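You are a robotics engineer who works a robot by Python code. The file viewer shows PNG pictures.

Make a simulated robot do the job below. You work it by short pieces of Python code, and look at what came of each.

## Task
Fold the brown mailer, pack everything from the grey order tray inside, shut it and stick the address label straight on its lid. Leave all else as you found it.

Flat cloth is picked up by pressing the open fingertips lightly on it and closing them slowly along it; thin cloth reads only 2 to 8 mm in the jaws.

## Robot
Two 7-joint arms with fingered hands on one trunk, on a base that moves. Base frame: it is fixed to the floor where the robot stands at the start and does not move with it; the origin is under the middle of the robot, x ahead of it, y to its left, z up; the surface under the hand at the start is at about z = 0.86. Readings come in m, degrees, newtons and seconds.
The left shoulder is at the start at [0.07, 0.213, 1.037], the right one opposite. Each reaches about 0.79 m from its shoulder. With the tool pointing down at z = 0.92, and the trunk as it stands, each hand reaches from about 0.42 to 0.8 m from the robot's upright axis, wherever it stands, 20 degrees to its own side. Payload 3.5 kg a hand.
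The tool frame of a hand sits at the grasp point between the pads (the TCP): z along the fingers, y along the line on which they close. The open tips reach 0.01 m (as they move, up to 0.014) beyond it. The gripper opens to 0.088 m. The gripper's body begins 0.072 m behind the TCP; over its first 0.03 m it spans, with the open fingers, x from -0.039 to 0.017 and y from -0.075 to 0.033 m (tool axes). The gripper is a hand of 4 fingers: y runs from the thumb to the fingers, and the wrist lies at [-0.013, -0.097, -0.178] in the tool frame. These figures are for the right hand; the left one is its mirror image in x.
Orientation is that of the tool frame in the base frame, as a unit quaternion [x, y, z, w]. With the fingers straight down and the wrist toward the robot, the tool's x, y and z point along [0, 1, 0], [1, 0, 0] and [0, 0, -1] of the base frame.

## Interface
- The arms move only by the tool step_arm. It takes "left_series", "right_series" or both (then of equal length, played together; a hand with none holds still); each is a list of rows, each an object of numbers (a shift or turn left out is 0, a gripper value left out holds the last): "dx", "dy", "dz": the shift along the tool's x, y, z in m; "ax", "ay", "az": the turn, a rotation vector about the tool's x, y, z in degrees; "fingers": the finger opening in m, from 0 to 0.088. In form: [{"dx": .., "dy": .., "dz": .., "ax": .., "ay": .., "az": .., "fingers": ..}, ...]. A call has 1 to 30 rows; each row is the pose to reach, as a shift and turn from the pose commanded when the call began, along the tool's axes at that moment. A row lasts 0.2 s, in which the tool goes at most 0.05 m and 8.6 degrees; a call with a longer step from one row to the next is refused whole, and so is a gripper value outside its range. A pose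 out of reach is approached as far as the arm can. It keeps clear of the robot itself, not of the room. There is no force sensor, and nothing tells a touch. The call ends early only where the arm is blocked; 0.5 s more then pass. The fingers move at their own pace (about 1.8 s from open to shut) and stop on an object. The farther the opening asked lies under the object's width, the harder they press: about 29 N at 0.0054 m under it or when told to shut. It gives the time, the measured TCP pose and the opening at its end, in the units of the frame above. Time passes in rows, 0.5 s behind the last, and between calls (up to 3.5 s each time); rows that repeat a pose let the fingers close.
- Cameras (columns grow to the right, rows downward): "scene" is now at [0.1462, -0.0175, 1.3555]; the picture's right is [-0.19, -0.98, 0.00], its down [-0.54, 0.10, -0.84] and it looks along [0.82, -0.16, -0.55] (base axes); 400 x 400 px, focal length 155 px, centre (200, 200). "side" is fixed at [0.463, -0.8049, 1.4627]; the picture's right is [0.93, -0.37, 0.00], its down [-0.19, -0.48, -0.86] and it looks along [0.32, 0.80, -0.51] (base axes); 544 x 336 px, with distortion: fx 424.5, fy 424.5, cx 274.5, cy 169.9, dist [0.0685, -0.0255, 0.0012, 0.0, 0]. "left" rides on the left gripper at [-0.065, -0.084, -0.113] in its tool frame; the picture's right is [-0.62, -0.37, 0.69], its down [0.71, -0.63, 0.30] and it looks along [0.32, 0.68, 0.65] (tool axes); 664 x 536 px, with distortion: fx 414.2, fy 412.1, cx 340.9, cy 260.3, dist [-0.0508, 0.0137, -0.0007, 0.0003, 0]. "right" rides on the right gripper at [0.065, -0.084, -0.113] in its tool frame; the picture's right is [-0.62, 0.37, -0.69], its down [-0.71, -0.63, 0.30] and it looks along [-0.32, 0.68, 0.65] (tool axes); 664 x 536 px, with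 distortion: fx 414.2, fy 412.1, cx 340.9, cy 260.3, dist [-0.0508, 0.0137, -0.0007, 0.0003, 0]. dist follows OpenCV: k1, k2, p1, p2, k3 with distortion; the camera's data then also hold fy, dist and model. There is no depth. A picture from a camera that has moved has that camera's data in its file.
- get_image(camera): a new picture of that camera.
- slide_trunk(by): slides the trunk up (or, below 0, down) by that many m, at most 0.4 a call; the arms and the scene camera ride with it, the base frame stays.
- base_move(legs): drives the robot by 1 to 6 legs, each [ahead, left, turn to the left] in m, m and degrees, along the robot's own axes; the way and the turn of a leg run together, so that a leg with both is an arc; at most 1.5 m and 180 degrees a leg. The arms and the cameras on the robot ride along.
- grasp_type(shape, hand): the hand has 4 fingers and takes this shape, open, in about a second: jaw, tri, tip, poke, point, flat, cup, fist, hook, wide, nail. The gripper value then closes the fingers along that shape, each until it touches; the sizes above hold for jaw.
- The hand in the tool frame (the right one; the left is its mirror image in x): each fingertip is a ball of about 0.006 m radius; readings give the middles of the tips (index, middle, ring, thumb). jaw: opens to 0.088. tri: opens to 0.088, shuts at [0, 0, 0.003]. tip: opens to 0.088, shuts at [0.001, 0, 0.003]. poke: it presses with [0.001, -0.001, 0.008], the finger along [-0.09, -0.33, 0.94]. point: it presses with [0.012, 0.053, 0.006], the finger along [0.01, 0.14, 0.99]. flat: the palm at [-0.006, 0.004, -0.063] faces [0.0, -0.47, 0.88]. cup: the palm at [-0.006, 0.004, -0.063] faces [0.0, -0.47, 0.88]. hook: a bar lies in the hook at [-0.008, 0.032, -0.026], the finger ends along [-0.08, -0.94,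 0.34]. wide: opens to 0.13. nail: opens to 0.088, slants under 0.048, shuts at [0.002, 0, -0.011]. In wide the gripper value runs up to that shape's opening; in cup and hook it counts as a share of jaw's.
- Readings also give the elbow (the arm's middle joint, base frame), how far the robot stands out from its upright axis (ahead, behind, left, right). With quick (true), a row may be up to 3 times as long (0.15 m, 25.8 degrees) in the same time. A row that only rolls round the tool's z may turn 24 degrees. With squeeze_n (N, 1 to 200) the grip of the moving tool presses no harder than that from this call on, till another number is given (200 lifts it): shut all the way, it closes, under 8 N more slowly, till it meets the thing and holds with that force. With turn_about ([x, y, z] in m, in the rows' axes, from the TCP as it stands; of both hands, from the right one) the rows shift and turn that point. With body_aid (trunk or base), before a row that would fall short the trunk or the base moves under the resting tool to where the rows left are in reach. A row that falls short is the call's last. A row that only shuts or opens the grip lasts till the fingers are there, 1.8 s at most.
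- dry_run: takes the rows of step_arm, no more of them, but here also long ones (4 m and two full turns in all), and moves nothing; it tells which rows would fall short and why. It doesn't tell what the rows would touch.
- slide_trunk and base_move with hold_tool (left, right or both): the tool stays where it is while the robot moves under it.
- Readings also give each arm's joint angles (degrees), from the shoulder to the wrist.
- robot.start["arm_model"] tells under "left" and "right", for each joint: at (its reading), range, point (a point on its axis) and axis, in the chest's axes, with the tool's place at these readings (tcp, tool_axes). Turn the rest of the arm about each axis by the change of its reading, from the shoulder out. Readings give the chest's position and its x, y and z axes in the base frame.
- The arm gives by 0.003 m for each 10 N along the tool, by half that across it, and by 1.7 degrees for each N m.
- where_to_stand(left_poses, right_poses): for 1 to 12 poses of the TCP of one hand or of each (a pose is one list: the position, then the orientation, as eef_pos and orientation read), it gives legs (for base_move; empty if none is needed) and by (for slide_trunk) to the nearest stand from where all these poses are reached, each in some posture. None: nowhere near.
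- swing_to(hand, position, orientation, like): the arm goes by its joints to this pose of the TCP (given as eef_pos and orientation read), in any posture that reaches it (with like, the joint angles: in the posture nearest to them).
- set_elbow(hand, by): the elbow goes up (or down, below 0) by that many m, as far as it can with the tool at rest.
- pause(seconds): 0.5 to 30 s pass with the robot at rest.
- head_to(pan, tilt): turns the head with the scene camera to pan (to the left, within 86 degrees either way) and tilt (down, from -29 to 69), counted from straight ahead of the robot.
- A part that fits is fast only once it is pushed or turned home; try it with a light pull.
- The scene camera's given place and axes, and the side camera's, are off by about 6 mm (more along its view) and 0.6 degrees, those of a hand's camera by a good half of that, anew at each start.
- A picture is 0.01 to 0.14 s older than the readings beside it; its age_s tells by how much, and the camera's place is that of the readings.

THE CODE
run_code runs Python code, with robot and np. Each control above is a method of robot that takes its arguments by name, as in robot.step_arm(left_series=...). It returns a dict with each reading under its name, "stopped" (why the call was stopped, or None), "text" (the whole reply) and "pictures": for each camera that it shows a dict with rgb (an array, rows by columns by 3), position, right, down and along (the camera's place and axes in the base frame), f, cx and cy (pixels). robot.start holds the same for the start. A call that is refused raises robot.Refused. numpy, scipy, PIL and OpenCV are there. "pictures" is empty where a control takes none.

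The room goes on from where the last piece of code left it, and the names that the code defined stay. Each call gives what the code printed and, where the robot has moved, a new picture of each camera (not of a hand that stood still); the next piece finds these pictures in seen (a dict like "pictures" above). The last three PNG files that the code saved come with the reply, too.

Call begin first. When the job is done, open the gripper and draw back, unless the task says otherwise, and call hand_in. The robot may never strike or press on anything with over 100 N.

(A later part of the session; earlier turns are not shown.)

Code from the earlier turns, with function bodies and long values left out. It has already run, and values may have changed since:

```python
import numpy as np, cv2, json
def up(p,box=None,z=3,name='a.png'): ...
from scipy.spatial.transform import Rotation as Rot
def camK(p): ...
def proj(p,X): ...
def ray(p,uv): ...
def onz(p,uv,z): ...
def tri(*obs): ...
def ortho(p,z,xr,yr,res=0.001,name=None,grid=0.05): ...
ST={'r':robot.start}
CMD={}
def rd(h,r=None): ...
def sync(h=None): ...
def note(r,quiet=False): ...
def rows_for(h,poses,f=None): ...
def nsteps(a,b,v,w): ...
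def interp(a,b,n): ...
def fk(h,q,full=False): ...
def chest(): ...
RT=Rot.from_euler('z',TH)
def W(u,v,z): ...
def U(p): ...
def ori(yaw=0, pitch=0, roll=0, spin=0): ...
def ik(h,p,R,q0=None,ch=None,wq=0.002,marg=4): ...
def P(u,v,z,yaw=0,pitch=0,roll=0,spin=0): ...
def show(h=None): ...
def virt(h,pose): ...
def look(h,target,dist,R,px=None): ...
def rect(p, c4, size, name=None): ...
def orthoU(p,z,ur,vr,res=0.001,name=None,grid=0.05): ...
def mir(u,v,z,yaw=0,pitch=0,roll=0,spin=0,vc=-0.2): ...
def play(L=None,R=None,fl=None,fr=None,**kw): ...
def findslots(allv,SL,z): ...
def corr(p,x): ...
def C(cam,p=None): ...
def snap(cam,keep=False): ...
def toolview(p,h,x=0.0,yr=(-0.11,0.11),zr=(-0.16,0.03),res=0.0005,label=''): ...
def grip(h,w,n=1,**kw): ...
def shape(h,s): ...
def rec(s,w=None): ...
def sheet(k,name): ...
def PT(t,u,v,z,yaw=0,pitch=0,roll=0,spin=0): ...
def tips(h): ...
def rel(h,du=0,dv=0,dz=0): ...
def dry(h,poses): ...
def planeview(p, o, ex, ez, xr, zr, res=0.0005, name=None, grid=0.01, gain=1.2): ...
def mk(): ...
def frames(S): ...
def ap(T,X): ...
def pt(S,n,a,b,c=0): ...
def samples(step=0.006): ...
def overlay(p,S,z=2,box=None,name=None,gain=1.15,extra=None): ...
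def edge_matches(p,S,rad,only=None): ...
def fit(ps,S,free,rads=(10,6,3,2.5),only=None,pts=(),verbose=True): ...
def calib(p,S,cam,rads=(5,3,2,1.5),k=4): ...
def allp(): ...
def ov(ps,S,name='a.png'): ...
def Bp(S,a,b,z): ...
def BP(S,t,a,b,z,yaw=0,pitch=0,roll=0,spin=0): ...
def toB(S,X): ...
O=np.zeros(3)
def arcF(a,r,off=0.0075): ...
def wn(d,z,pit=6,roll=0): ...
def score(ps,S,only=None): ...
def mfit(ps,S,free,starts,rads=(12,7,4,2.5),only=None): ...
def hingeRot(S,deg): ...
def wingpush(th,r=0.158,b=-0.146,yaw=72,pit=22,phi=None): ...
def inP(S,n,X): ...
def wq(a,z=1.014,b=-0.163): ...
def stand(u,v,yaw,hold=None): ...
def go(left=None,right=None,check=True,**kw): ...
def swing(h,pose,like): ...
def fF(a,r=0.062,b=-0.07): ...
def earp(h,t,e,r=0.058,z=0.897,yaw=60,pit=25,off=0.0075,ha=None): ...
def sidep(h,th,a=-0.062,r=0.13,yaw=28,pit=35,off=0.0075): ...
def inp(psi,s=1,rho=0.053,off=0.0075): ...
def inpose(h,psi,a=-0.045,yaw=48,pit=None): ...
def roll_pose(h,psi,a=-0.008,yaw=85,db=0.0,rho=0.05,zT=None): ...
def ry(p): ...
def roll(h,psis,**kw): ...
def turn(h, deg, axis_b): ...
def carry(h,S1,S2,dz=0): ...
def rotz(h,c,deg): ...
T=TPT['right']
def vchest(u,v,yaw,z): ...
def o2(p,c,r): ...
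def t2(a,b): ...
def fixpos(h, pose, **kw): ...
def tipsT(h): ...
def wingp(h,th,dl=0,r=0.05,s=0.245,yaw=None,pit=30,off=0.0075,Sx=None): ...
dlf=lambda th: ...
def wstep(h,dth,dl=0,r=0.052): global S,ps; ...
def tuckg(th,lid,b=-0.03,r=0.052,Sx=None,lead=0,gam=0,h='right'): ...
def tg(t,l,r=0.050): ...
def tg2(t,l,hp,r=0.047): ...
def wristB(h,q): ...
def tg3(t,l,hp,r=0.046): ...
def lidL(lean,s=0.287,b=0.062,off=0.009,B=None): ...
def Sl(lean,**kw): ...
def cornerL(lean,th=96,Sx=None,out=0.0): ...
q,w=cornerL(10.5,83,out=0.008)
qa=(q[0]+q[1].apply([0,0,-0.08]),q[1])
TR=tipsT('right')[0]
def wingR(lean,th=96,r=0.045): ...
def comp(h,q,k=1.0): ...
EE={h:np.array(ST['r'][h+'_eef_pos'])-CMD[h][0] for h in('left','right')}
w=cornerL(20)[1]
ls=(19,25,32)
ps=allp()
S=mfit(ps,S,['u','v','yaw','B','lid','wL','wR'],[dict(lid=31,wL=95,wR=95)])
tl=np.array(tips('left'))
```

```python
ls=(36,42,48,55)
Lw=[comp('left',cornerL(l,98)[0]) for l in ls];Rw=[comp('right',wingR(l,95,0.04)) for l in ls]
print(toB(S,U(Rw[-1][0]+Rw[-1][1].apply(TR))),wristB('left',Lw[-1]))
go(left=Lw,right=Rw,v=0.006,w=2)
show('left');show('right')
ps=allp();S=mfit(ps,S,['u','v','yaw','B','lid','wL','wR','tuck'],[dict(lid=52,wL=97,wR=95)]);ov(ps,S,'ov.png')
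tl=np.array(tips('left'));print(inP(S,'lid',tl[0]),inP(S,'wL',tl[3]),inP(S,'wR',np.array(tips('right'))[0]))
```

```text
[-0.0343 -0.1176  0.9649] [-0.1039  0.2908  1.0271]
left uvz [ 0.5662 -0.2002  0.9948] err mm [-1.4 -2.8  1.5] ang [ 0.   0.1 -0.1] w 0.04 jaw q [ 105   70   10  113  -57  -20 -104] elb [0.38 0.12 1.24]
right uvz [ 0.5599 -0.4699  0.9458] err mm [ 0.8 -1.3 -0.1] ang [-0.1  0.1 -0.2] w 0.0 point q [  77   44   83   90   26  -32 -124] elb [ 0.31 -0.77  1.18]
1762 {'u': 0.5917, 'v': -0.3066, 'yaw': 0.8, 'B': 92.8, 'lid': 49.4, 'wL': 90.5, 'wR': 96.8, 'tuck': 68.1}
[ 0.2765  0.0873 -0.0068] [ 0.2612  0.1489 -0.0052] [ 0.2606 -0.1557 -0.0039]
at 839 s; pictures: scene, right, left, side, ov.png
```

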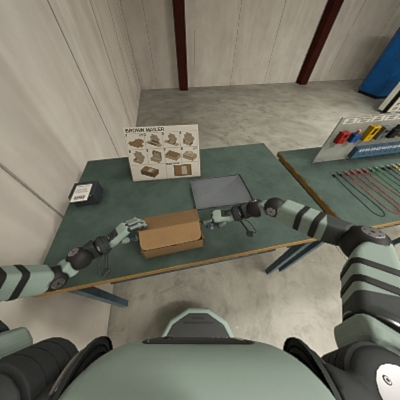

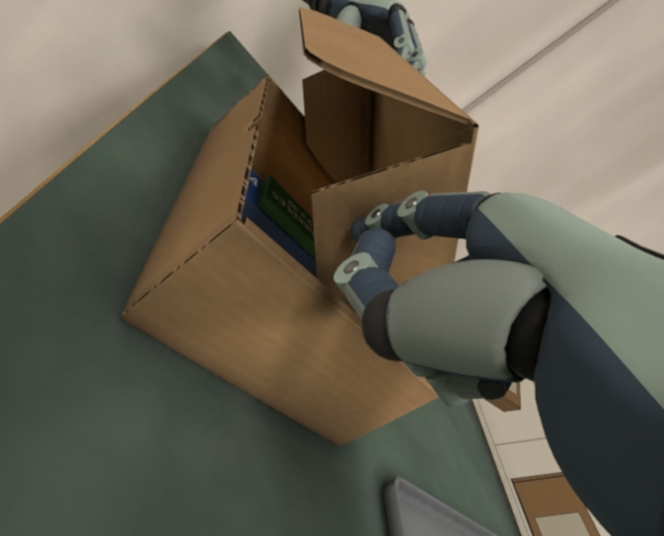

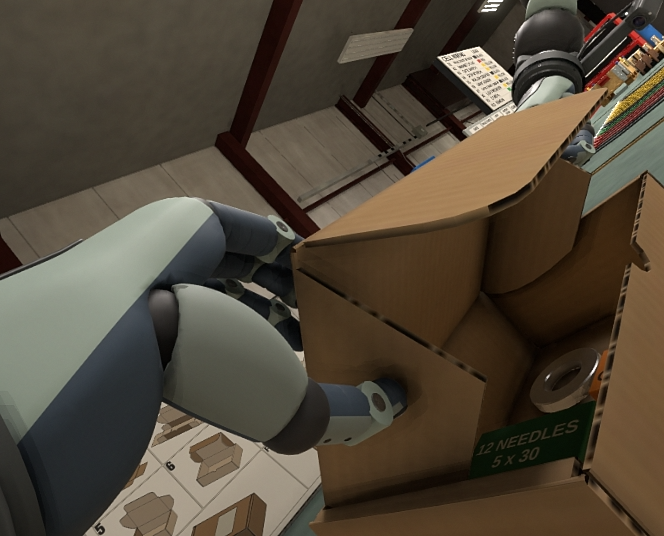

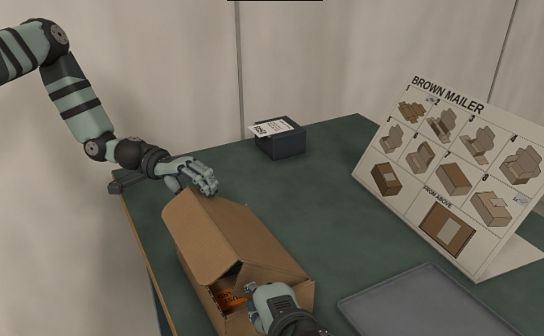

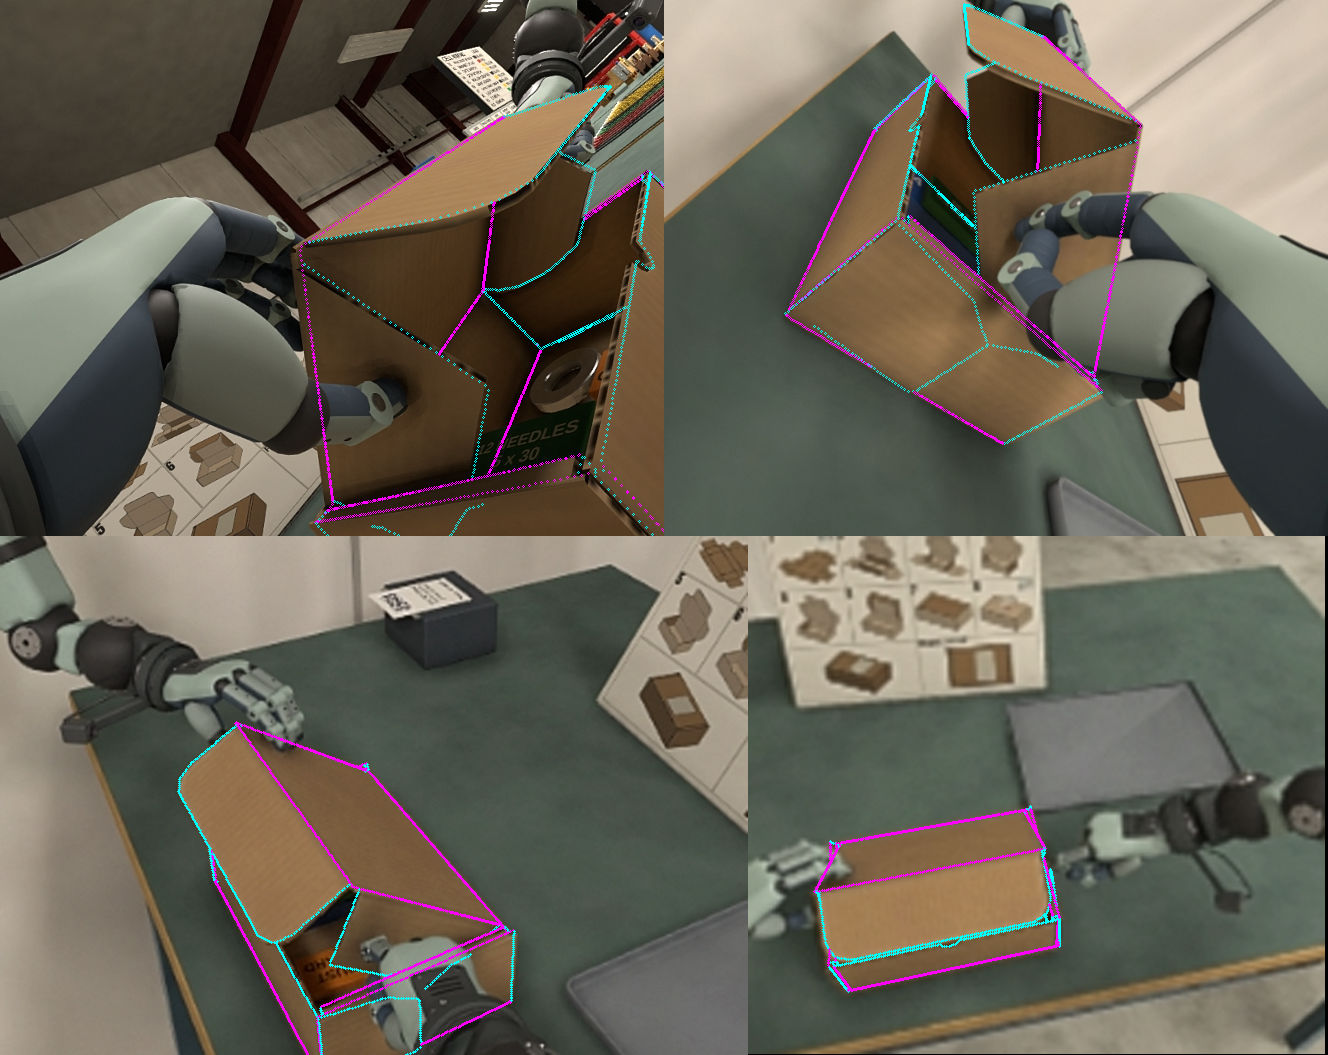

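```python
from scipy.optimize import brentq
def cornerR(phi,th,w=0.06,d=0.045,bT=-0.005,psi=25,out=0.0,outT=None):
    s2=Sl(90-phi,tuck=th)
    Th=np.array(pt(s2,'tuck',0.307+d,bT,-0.0075-(out if outT is None else outT)))
    h=w/2+0.006
    def make(p):
        R=RT*Rot.from_euler('z',s2['yaw'],degrees=True)*Rot.from_euler('y',phi,degrees=True)*RT.inv()*ori(psi,p)
        P0_=W(*Th)-R.apply([0,-h,0.002])
        c=max(inP(s2,'lid',U(P0_+R.apply(v)))[2] for v in([0.005,h,0.003],[-0.009,h,0.003],[-0.023,h,0.0]))
        return (P0_,R),c
    p=brentq(lambda p:make(p)[1]+0.0075+out,5,80)
    q=make(p)[0]
    return q,p,inP(s2,'lid',U(q[0]+q[1].apply([0.005,h,0.003])))
for phi,th in ((38,68),(36,85),(34,104),(26,104),(20,104)):
    q,p,I=cornerR(phi,th);print(phi,th,round(p,1),I.round(3),toB(S,U(q[0])).round(3),wristB('right',q).round(3),toB(S,U(q[0]+q[1].apply([0.065,-0.084,-0.113]))).round(3),toB(S,pt(Sl(90-phi,tuck=th),'tuck',0.376,0,0)).round(4))
go(right=[rel('right',dv=-0.03),rel('right',dv=-0.09,dz=0.06)],v=0.015)
shape('right','jaw');grip('right',0.06)
q=cornerR(38,68,out=0.006)[0]
qa=(q[0]+q[1].apply([0,0,-0.05]),q[1])
dry('right',[BP(S,O,-0.05,-0.12,1.10,50,5),qa,q]+[cornerR(*x)[0] for x in ((38,68),(36,85),(34,104),(26,104),(20,104))])
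```

```text
38 68 40.9 [ 0.283  0.023 -0.008] [-0.054  0.006  1.019] [-0.142 -0.086  1.178] [-0.155  0.007  1.137] [-0.1049  0.      0.9956]
36 85 46.7 [ 0.275  0.021 -0.008] [-0.05   0.005  1.007] [-0.159 -0.09   1.15 ] [-0.165  0.005  1.111] [-0.0937  0.      0.9738]
34 104 48.2 [ 0.261  0.02  -0.008] [-0.041  0.005  0.994] [-0.159 -0.091  1.129] [-0.162  0.004  1.091] [-0.0751 -0.      0.9566]
26 104 48.2 [ 0.261  0.02  -0.007] [-0.048  0.005  0.977] [-0.184 -0.091  1.095] [-0.181  0.004  1.056] [-0.0765 -0.      0.9355]
20 104 48.2 [ 0.261  0.02  -0.008] [-0.052  0.005  0.964] [-0.199 -0.091  1.067] [-0.193  0.004  1.029] [-0.0756 -0.      0.9196]
every row is in reach
right fingertips at the last pose, as now bent (base frame): [[0.596, -0.223, 0.978], [0.603, -0.234, 0.977], [0.611, -0.247, 0.978], [0.546, -0.253, 0.944]]
at 844 s; pictures: scene, right, side
```

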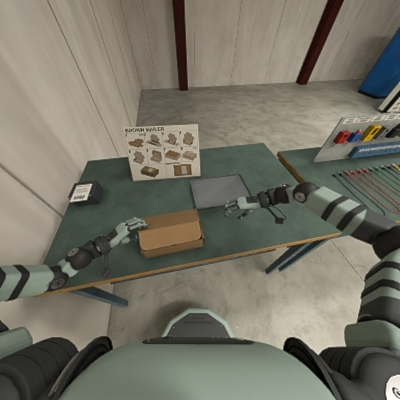

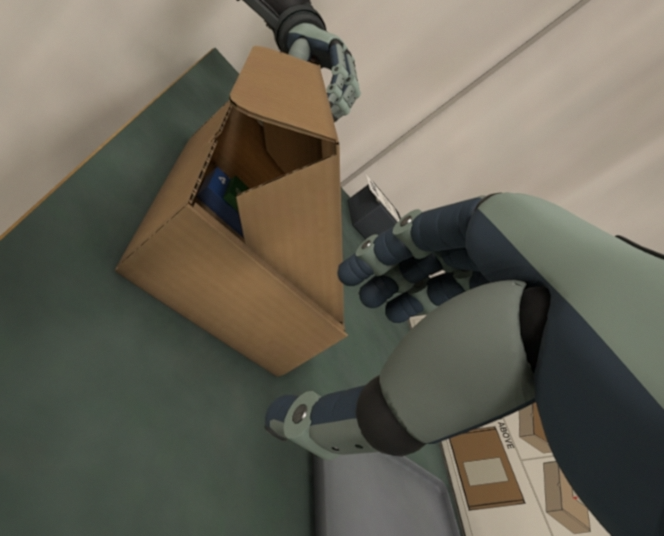

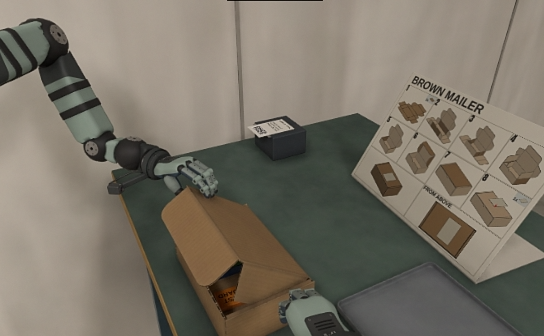

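```python
go(right=[BP(S,O,-0.05,-0.14,1.09,50,5),qa],v=0.02,w=5)
fixpos('right',q,v=0.01)
show('right')
ps=allp();S=fit(ps,S,['u','v','yaw','B','lid','tuck'],(6,4,2.5));ov(ps,S,'ov.png')
def rep():
    tr=np.array(tips('right'));print('fingers',[inP(S,'lid',t).round(4) for t in tr[:3]],'thumb',inP(S,'tuck',tr[3]).round(4),'tip',toB(S,pt(S,'tuck',0.376,0,0)).round(4),'wall',toB(S,pt(S,'F',-0.153,0.05,0)).round(4))
rep()
```

```text
right uvz [ 0.5362 -0.3024  1.0267] err mm [-0.5 -0.8 -0.3] ang [-0.1 -0.  -0. ] w 0.0595 jaw q [ 93  16  86 116  53  36 -27] elb [ 0.4  -0.65  1.25]
{'u': 0.5904, 'v': -0.3056, 'yaw': 1.0, 'B': 91.4, 'lid': 51.0, 'tuck': 69.0} n 1133 med 0.51
fingers [array([ 0.29  ,  0.0209, -0.0144]), array([ 0.284 ,  0.0073, -0.0144]), array([ 0.2788, -0.0054, -0.0177])] thumb [ 0.3503 -0.0063 -0.0145] tip [-0.1029  0.      0.9934] wall [-0.0803  0.05    0.935 ]
at 849 s; pictures: scene, right, side, ov.png
```

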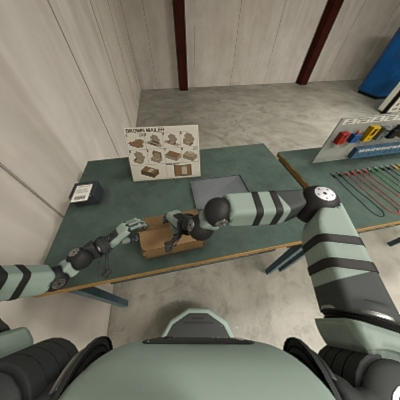

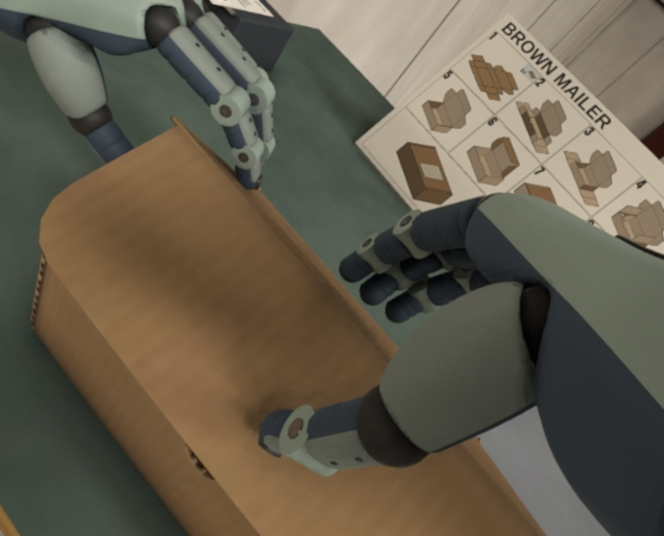

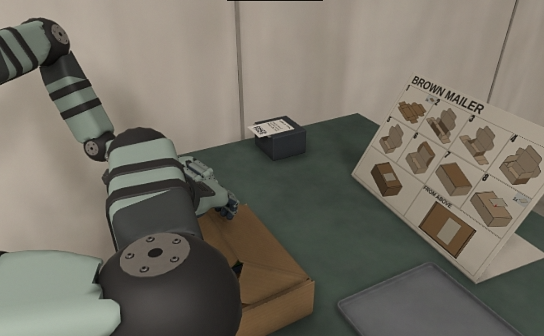

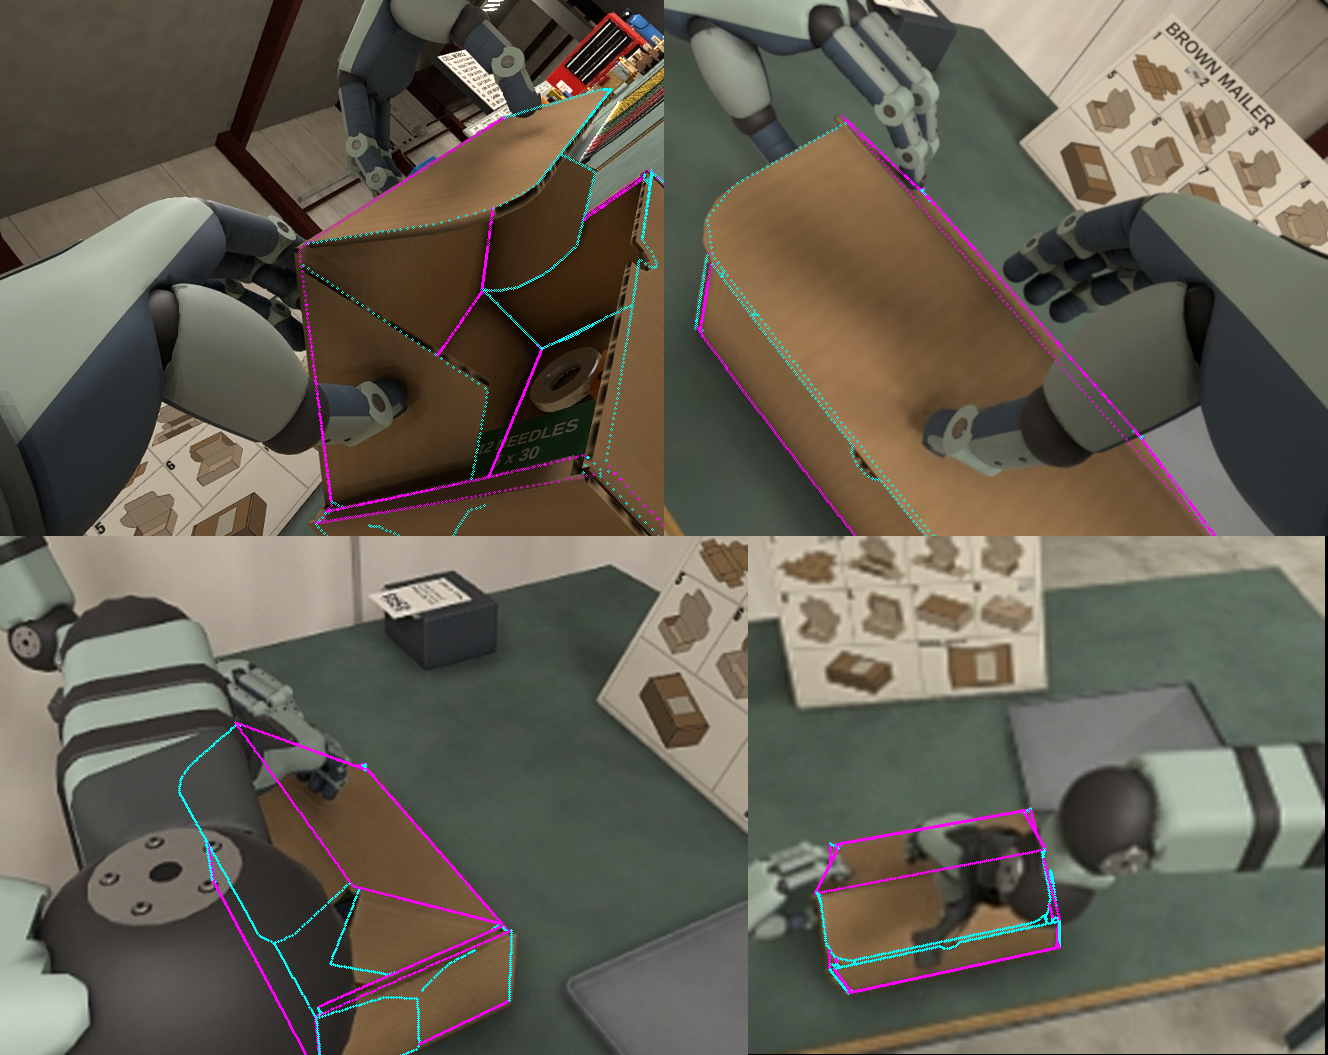

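```python
EE['right']=np.array(ST['r']['right_eef_pos'])-CMD['right'][0]
go(right=[comp('right',cornerR(*x)[0]) for x in ((37.5,69),(36,80),(35,92))],v=0.005,w=2)
show('right')
ps=allp();S=mfit(ps,S,['u','v','yaw','B','lid','tuck'],[dict(lid=54,tuck=90),dict(lid=54,tuck=80,u=S['u']+0.006)]);ov(ps,S,'ov.png');rep()
```

```text
right uvz [ 0.5433 -0.3007  1.0023] err mm [-1.5  0.2  0.7] ang [-0.2  0.1  0.1] w 0.0629 jaw q [ 88  18  81 117  40  46 -38] elb [ 0.39 -0.66  1.23]
1078 {'u': 0.5901, 'v': -0.3054, 'yaw': 0.8, 'B': 91.2, 'lid': 55.3, 'tuck': 87.1}
950 {'u': 0.5929, 'v': -0.3056, 'yaw': 0.8, 'B': 93.4, 'lid': 53.0, 'tuck': 87.3}
fingers [array([ 0.2713,  0.0219, -0.0102]), array([ 0.2654,  0.0084, -0.0102]), array([ 0.2602, -0.0043, -0.0134])] thumb [ 0.3505 -0.0042 -0.0074] tip [-0.0911  0.      0.965 ] wall [-0.0803  0.05    0.935 ]
at 851 s; pictures: scene, right, left, side, ov.png
```

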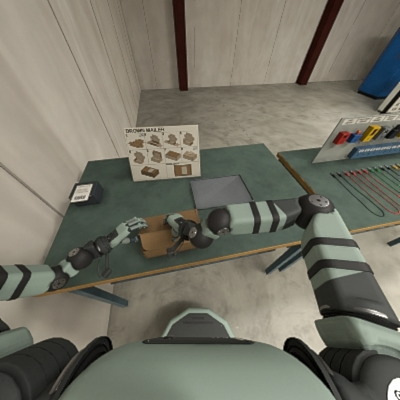

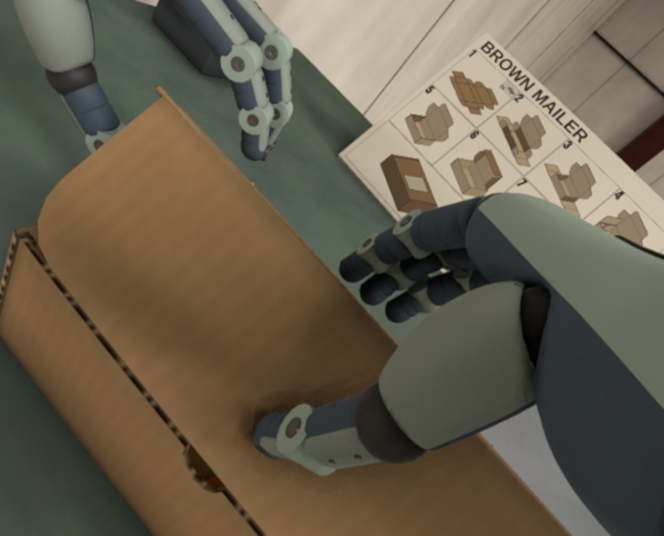

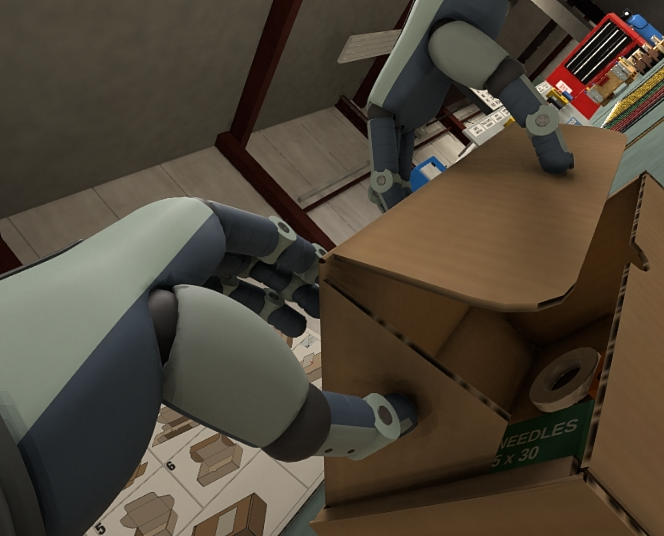

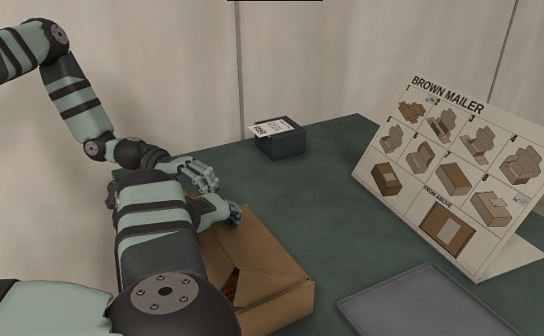

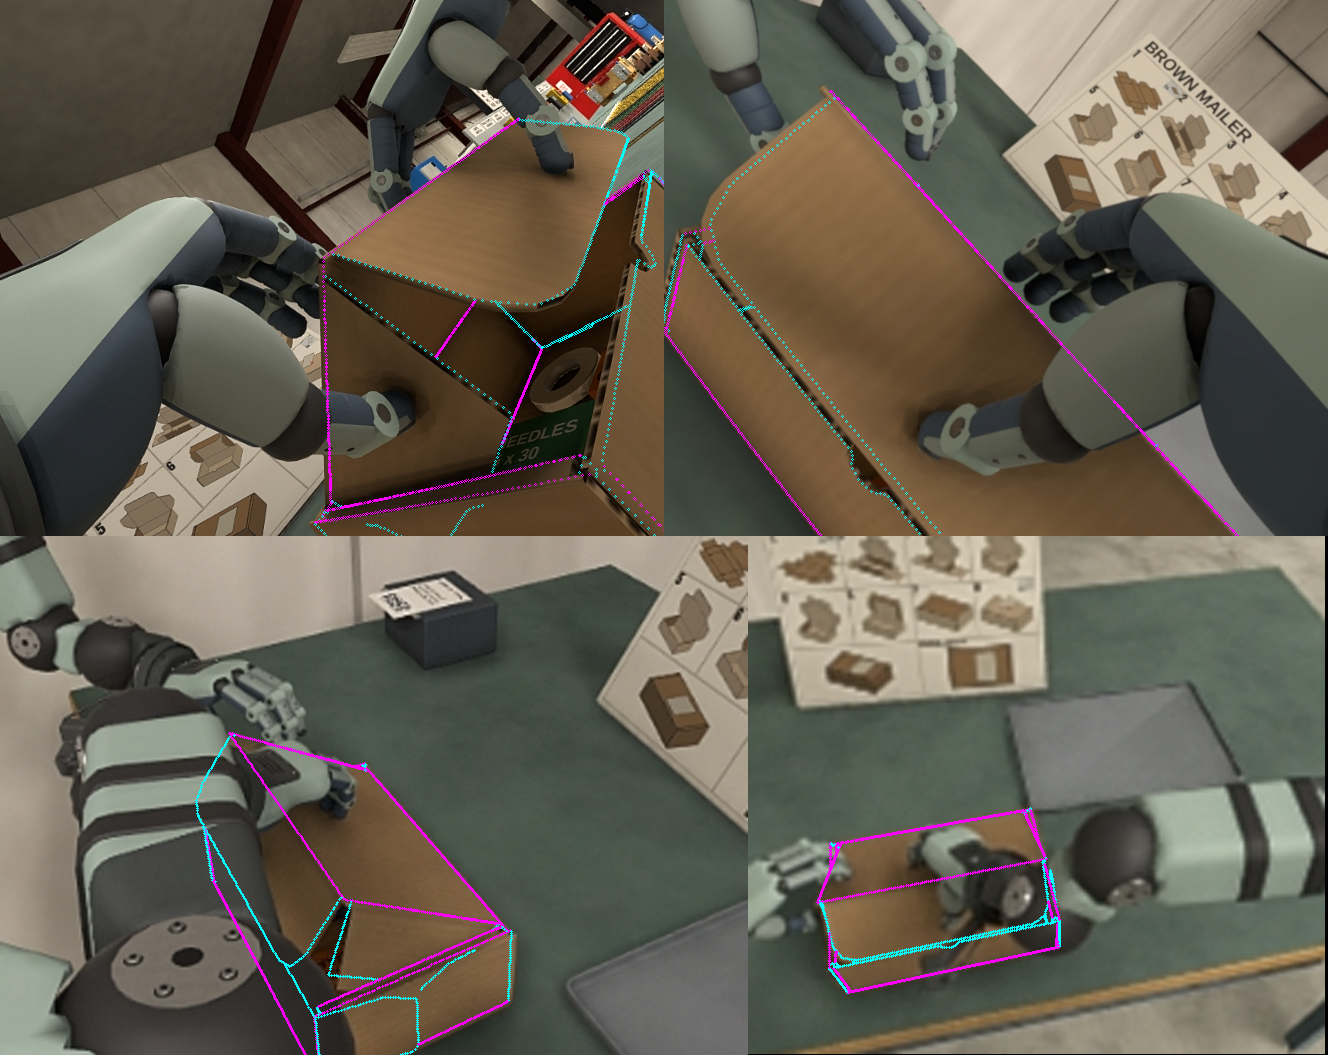

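```python
go(right=[comp('right',cornerR(*x)[0]) for x in ((34,99),(33,107))],v=0.004,w=2)
show('right')
ps=allp();S=mfit(ps,S,['u','v','yaw','B','lid','tuck','F'],[dict(lid=56,tuck=102),dict(lid=56,tuck=95,u=S['u']+0.005)]);ov(ps,S,'ov.png');rep()
```

```text
right uvz [ 0.5525 -0.3024  0.9912] err mm [-0.  -1.8  0.4] ang [ 0.1  0.3 -0.4] w 0.0601 jaw q [ 86  18  78 115  34  48 -44] elb [ 0.39 -0.67  1.22]
1039 {'u': 0.5908, 'v': -0.3052, 'yaw': 0.9, 'B': 91.5, 'lid': 56.4, 'tuck': 100.3, 'F': 90.8}
1021 {'u': 0.5917, 'v': -0.3052, 'yaw': 0.8, 'B': 92.2, 'lid': 55.6, 'tuck': 100.3, 'F': 90.4}
fingers [array([ 0.2582,  0.0196, -0.0093]), array([ 0.2524,  0.006 , -0.0092]), array([ 0.2473, -0.0068, -0.0123])] thumb [ 0.3501 -0.0063 -0.004 ] tip [-0.0782  0.      0.9533] wall [-0.078  0.05   0.935]
at 852 s; pictures: scene, right, side, ov.png
```

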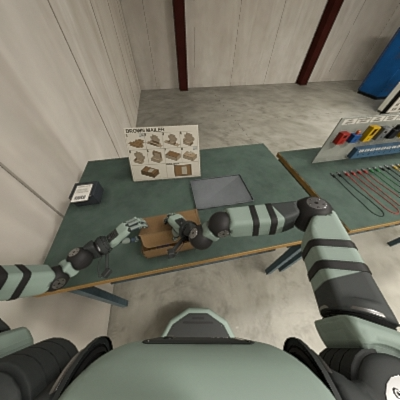

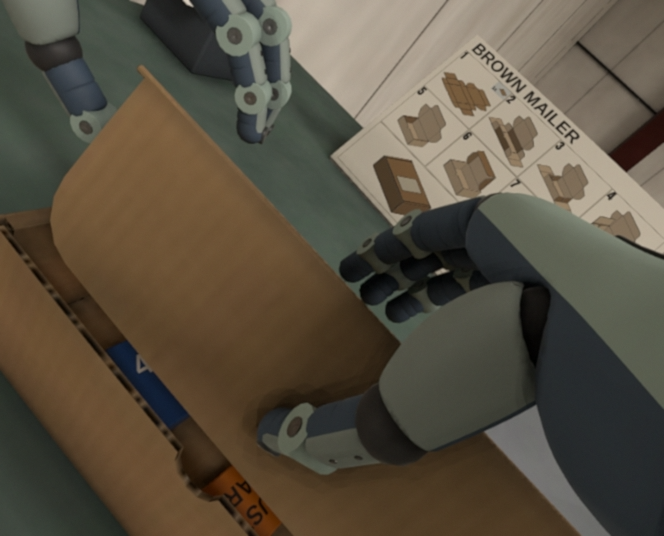

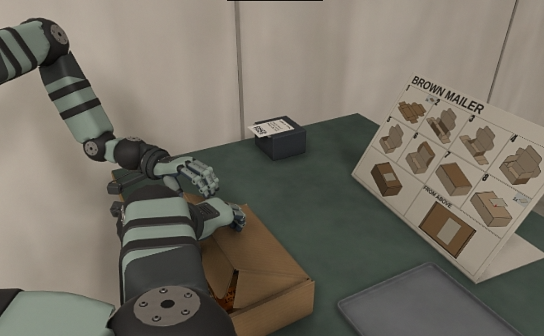

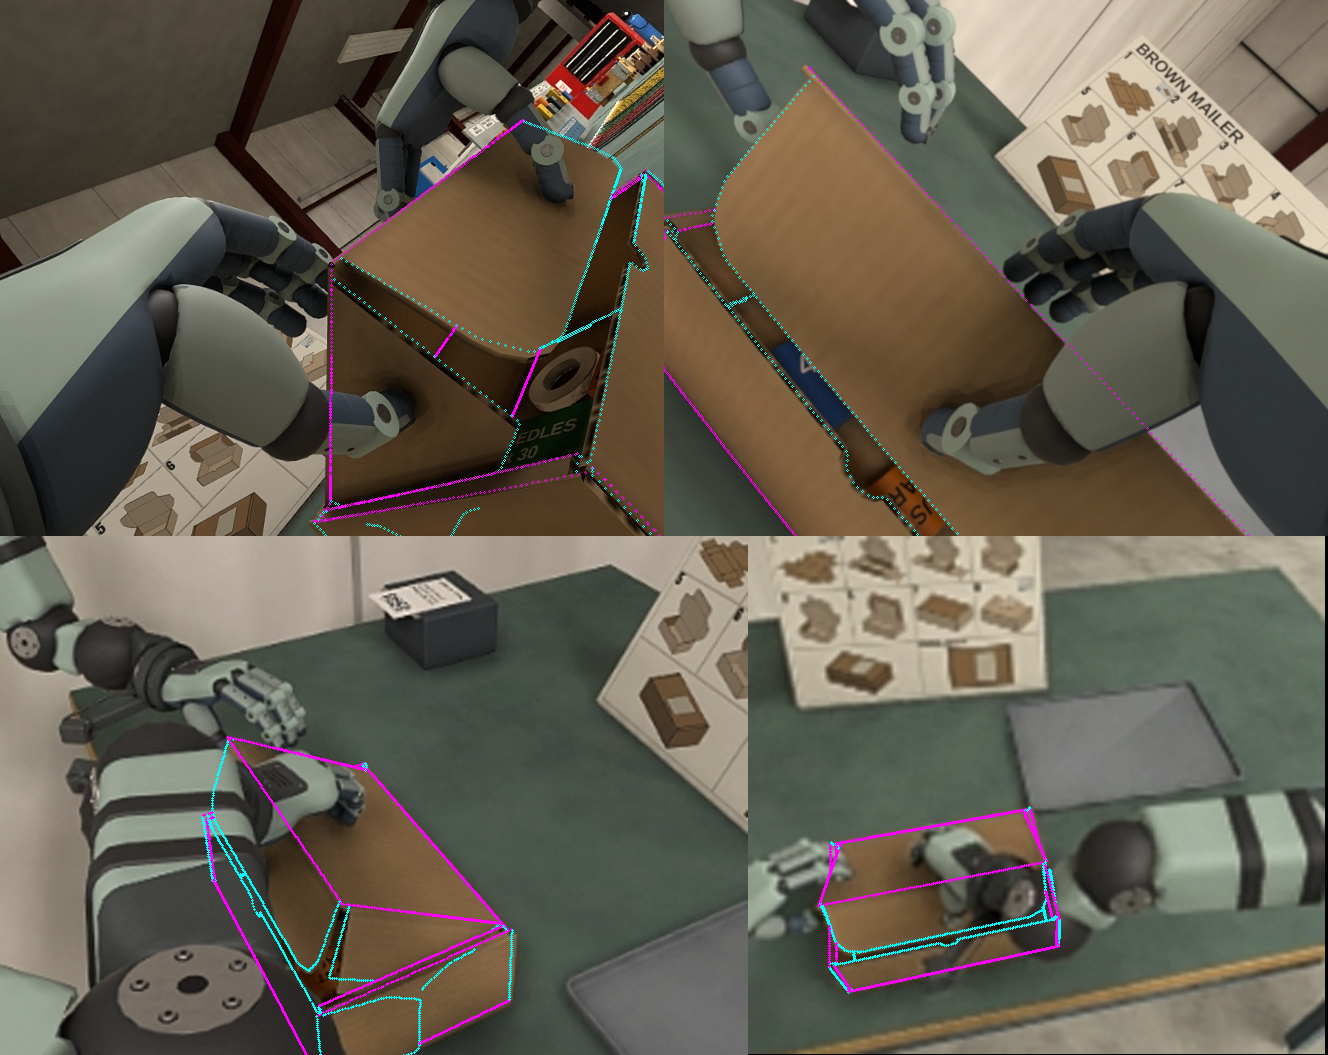

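```python
go(right=[comp('right',cornerR(*x)[0]) for x in ((32,111),(29.5,112))],v=0.004,w=2)
show('right')
ps=allp();S=mfit(ps,S,['u','v','yaw','B','lid','tuck','F'],[dict(lid=59,tuck=105),dict(lid=59,tuck=101,u=S['u']+0.003)]);ov(ps,S,'ov.png');rep()
up(ps[0],(440,120,664,520),2.5,'a.png')
```

```text
right uvz [ 0.5524 -0.3015  0.9814] err mm [-1.2 -1.2 -0.4] ang [-0.2  0.2 -0.4] w 0.06 jaw q [ 85  18  77 116  28  51 -50] elb [ 0.39 -0.67  1.2 ]
1119 {'u': 0.5922, 'v': -0.3056, 'yaw': 1.0, 'B': 92.0, 'lid': 58.9, 'tuck': 105.7, 'F': 90.1}
1118 {'u': 0.5922, 'v': -0.3056, 'yaw': 0.9, 'B': 92.0, 'lid': 58.9, 'tuck': 105.7, 'F': 90.1}
fingers [array([ 0.2546,  0.0212, -0.007 ]), array([ 0.2488,  0.0076, -0.007 ]), array([ 0.2438, -0.0052, -0.0102])] thumb [ 0.3522 -0.0053 -0.0054] tip [-0.0734 -0.      0.9431] wall [-0.0789  0.05    0.935 ]
at 853 s; pictures: scene, right, side, ov.png, a.png
```

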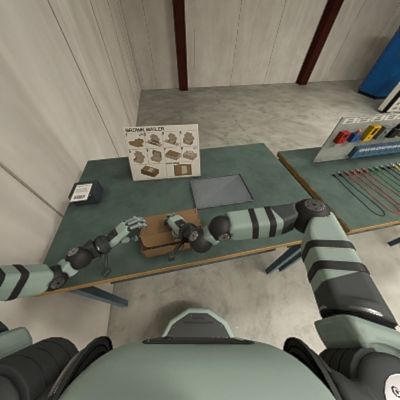

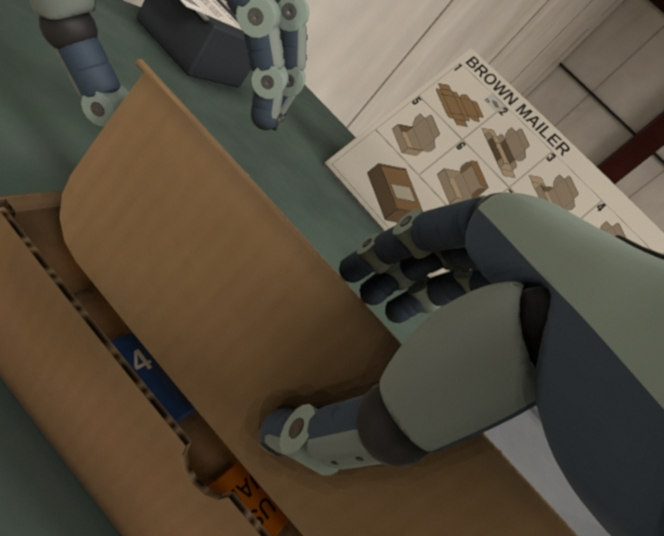

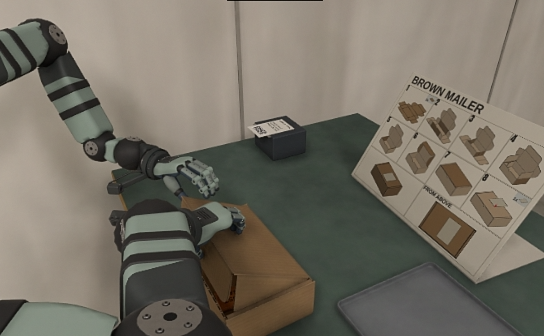

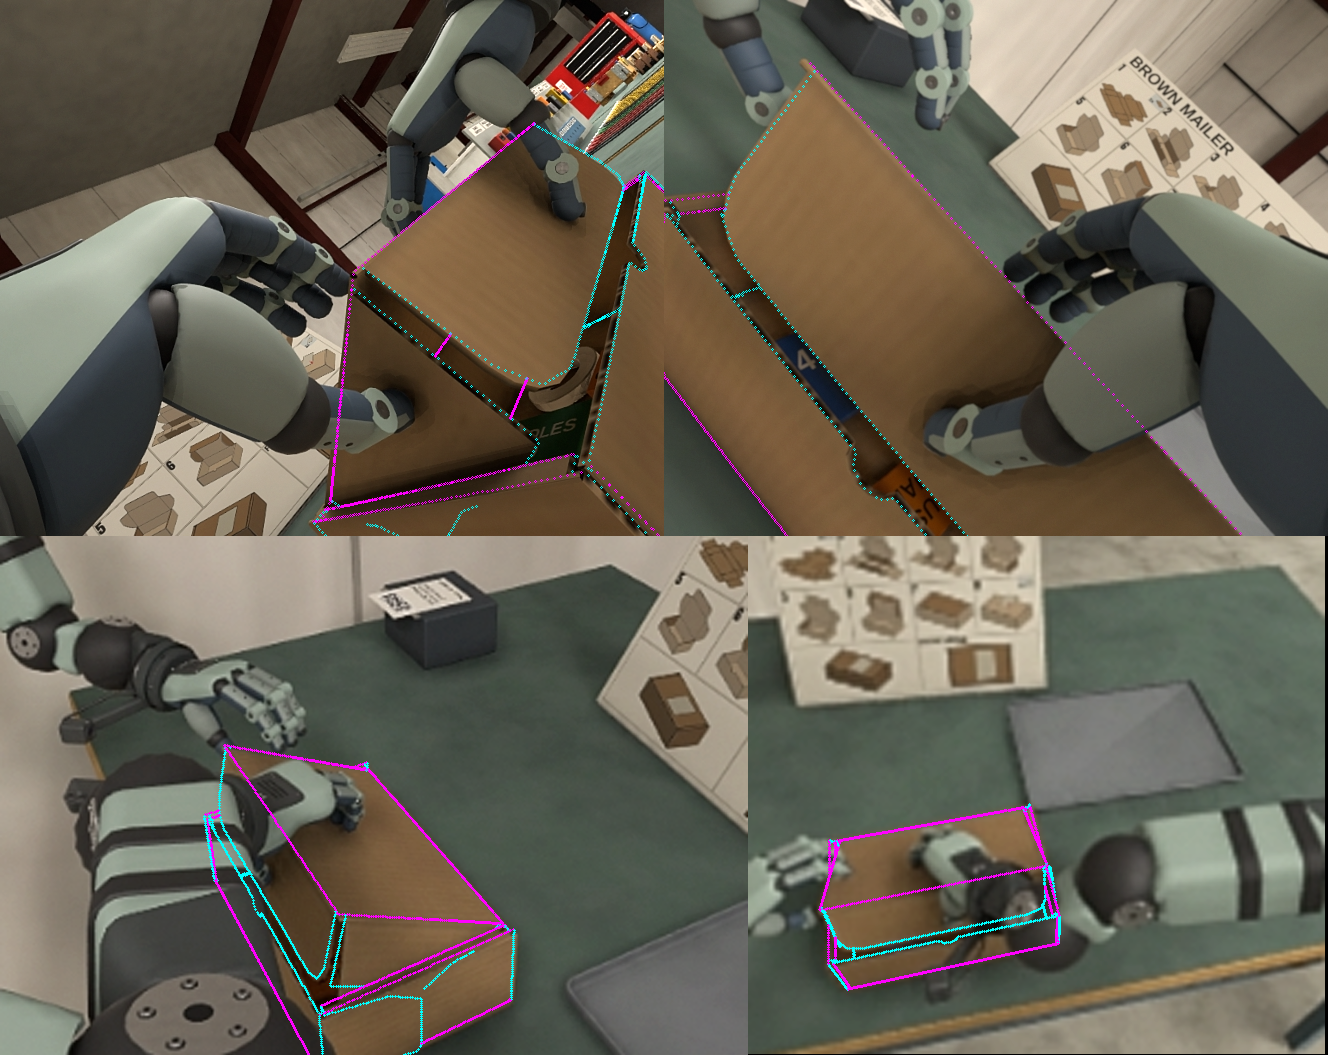

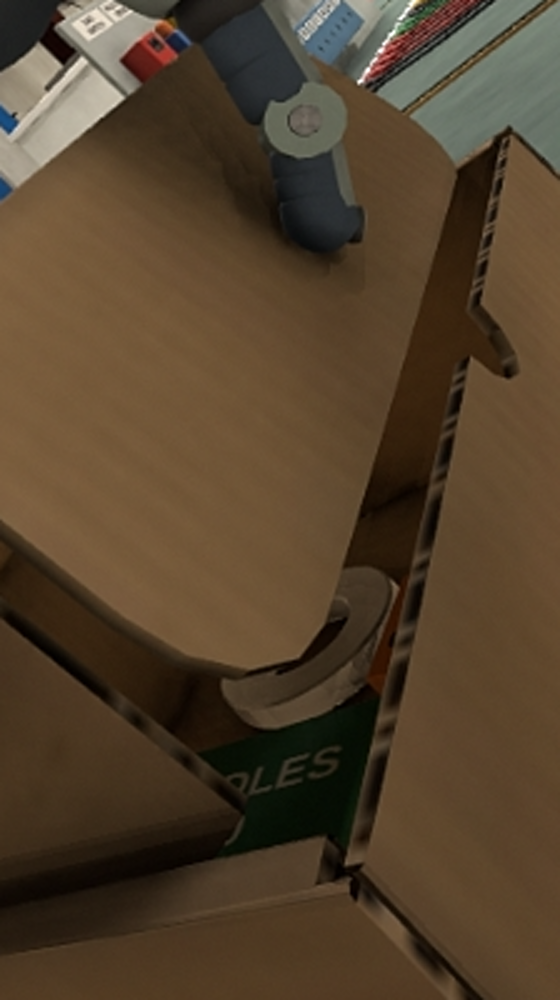

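```python
go(left=rel('left',dv=0.015,dz=0.005),v=0.008)
go(right=[comp('right',cornerR(*x)[0]) for x in ((26,111),(22,111))],v=0.004,w=2)
show('right')
ps=allp();S=mfit(ps,S,['u','v','yaw','B','lid','tuck','F'],[dict(lid=66,tuck=105),dict(lid=63,tuck=103)]);ov(ps,S,'ov.png');rep()
```

```text
right uvz [ 0.5467 -0.3019  0.967 ] err mm [-1.8 -1.1  0.3] ang [-0.2  0.1 -0.2] w 0.0608 jaw q [ 86  18  62 118  -2  58 -70] elb [ 0.39 -0.67  1.2 ]
1239 {'u': 0.5923, 'v': -0.3049, 'yaw': 0.5, 'B': 91.9, 'lid': 66.3, 'tuck': 101.5, 'F': 90.5}
1204 {'u': 0.5923, 'v': -0.3048, 'yaw': 0.6, 'B': 91.9, 'lid': 66.4, 'tuck': 103.2, 'F': 90.5}
fingers [array([ 0.2563,  0.0201, -0.0073]), array([ 0.2504,  0.0066, -0.0073]), array([ 0.2452, -0.0061, -0.0107])] thumb [ 0.3524 -0.0057 -0.001 ] tip [-0.0779 -0.      0.9248] wall [-0.0784  0.05    0.935 ]
at 856 s; pictures: scene, right, left, side, ov.png
```

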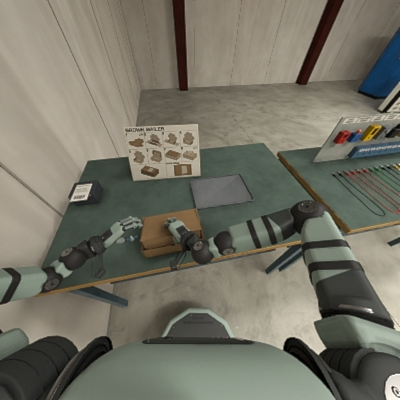

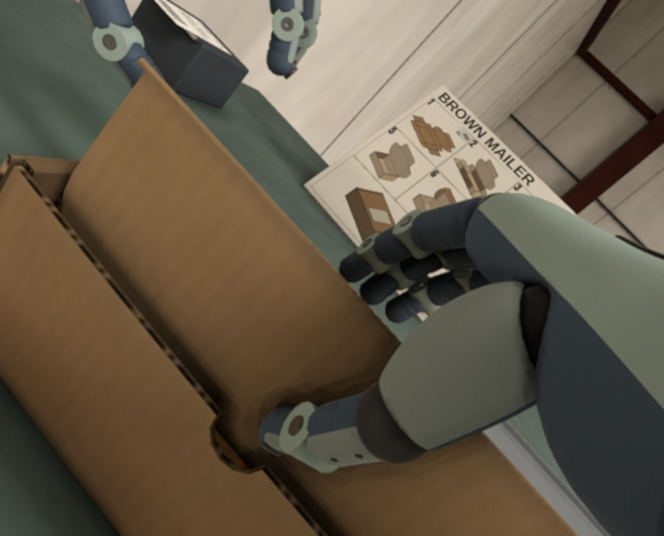

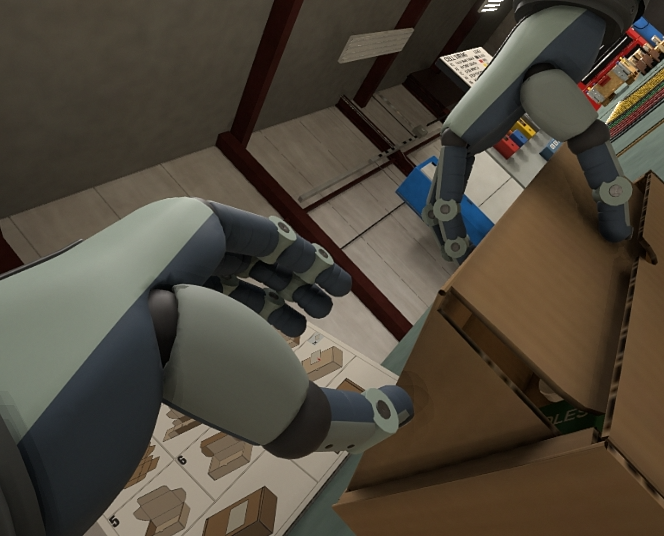

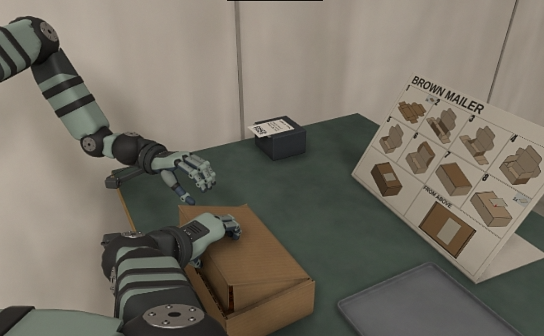

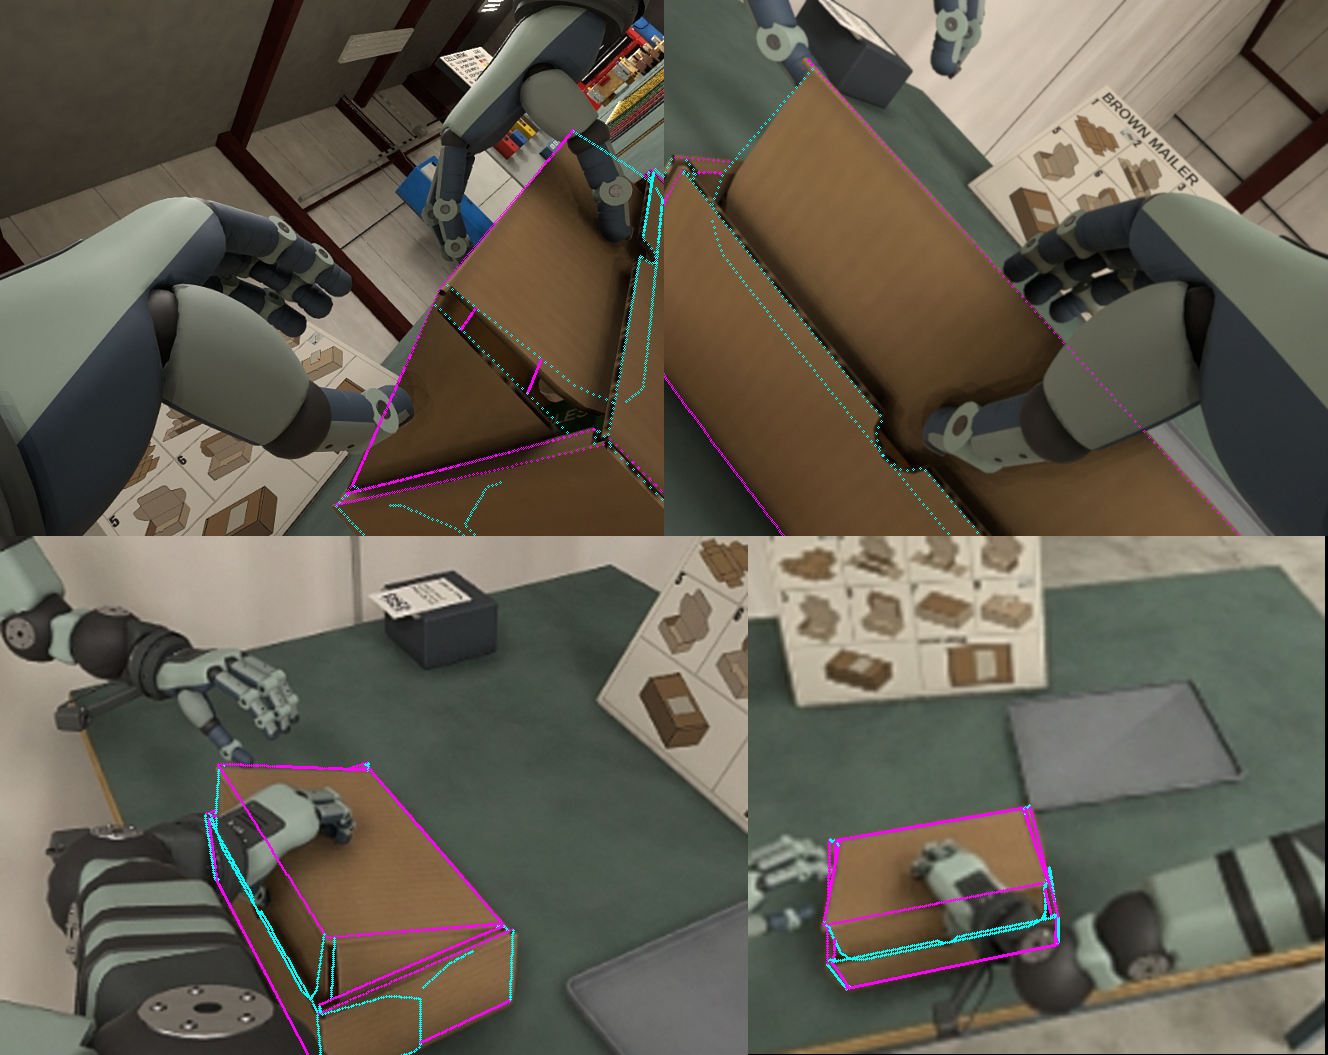

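```python
IV=np.array([0.005,0.036,0.003])
p_,R_=CMD['right'];Ipos=U(p_+R_.apply(IV));print(toB(S,Ipos))
go(left=rel('left',dv=0.02,dz=0.005),v=0.01)
go(right=[PT(IV,*Ipos,25,10),PT(IV,*Ipos,25,-8)],v=0.006,w=3)
show('right')
def pressR(phi,s=0.26,b=0.015,pit=-8):
    return PT(IV,*pt(Sl(90-phi),'lid',s,b,-0.0072),25,pit)
go(right=[comp('right',pressR(p)) for p in (18,13,8)],v=0.004)
show('right')
ps=allp();S=mfit(ps,S,['u','v','yaw','B','lid','F'],[dict(lid=80,tuck=97),dict(lid=76,tuck=98)]);ov(ps,S,'ov.png')
```

```text
[-0.0143  0.0205  0.9811]
right uvz [ 0.5487 -0.305   0.9889] err mm [ 0.7 -1.  -0.2] ang [ 0.2 -0.  -0.1] w 0.0591 jaw q [ 92   1  89  94  72  22 -36] elb [ 0.42 -0.58  1.25]
right uvz [ 0.5352 -0.31    0.9669] err mm [-0.3 -1.2  0.7] ang [ 0.1 -0.2 -0.1] w 0.0596 jaw q [ 94   2  83  99  68  22 -33] elb [ 0.41 -0.59  1.25]
1323 {'u': 0.5917, 'v': -0.3059, 'yaw': 0.6, 'B': 91.5, 'lid': 80.4, 'F': 90.1}
1181 {'u': 0.5918, 'v': -0.3069, 'yaw': 0.8, 'B': 91.2, 'lid': 76.3, 'F': 90.3}
at 862 s; pictures: scene, right, left, side, ov.png
```

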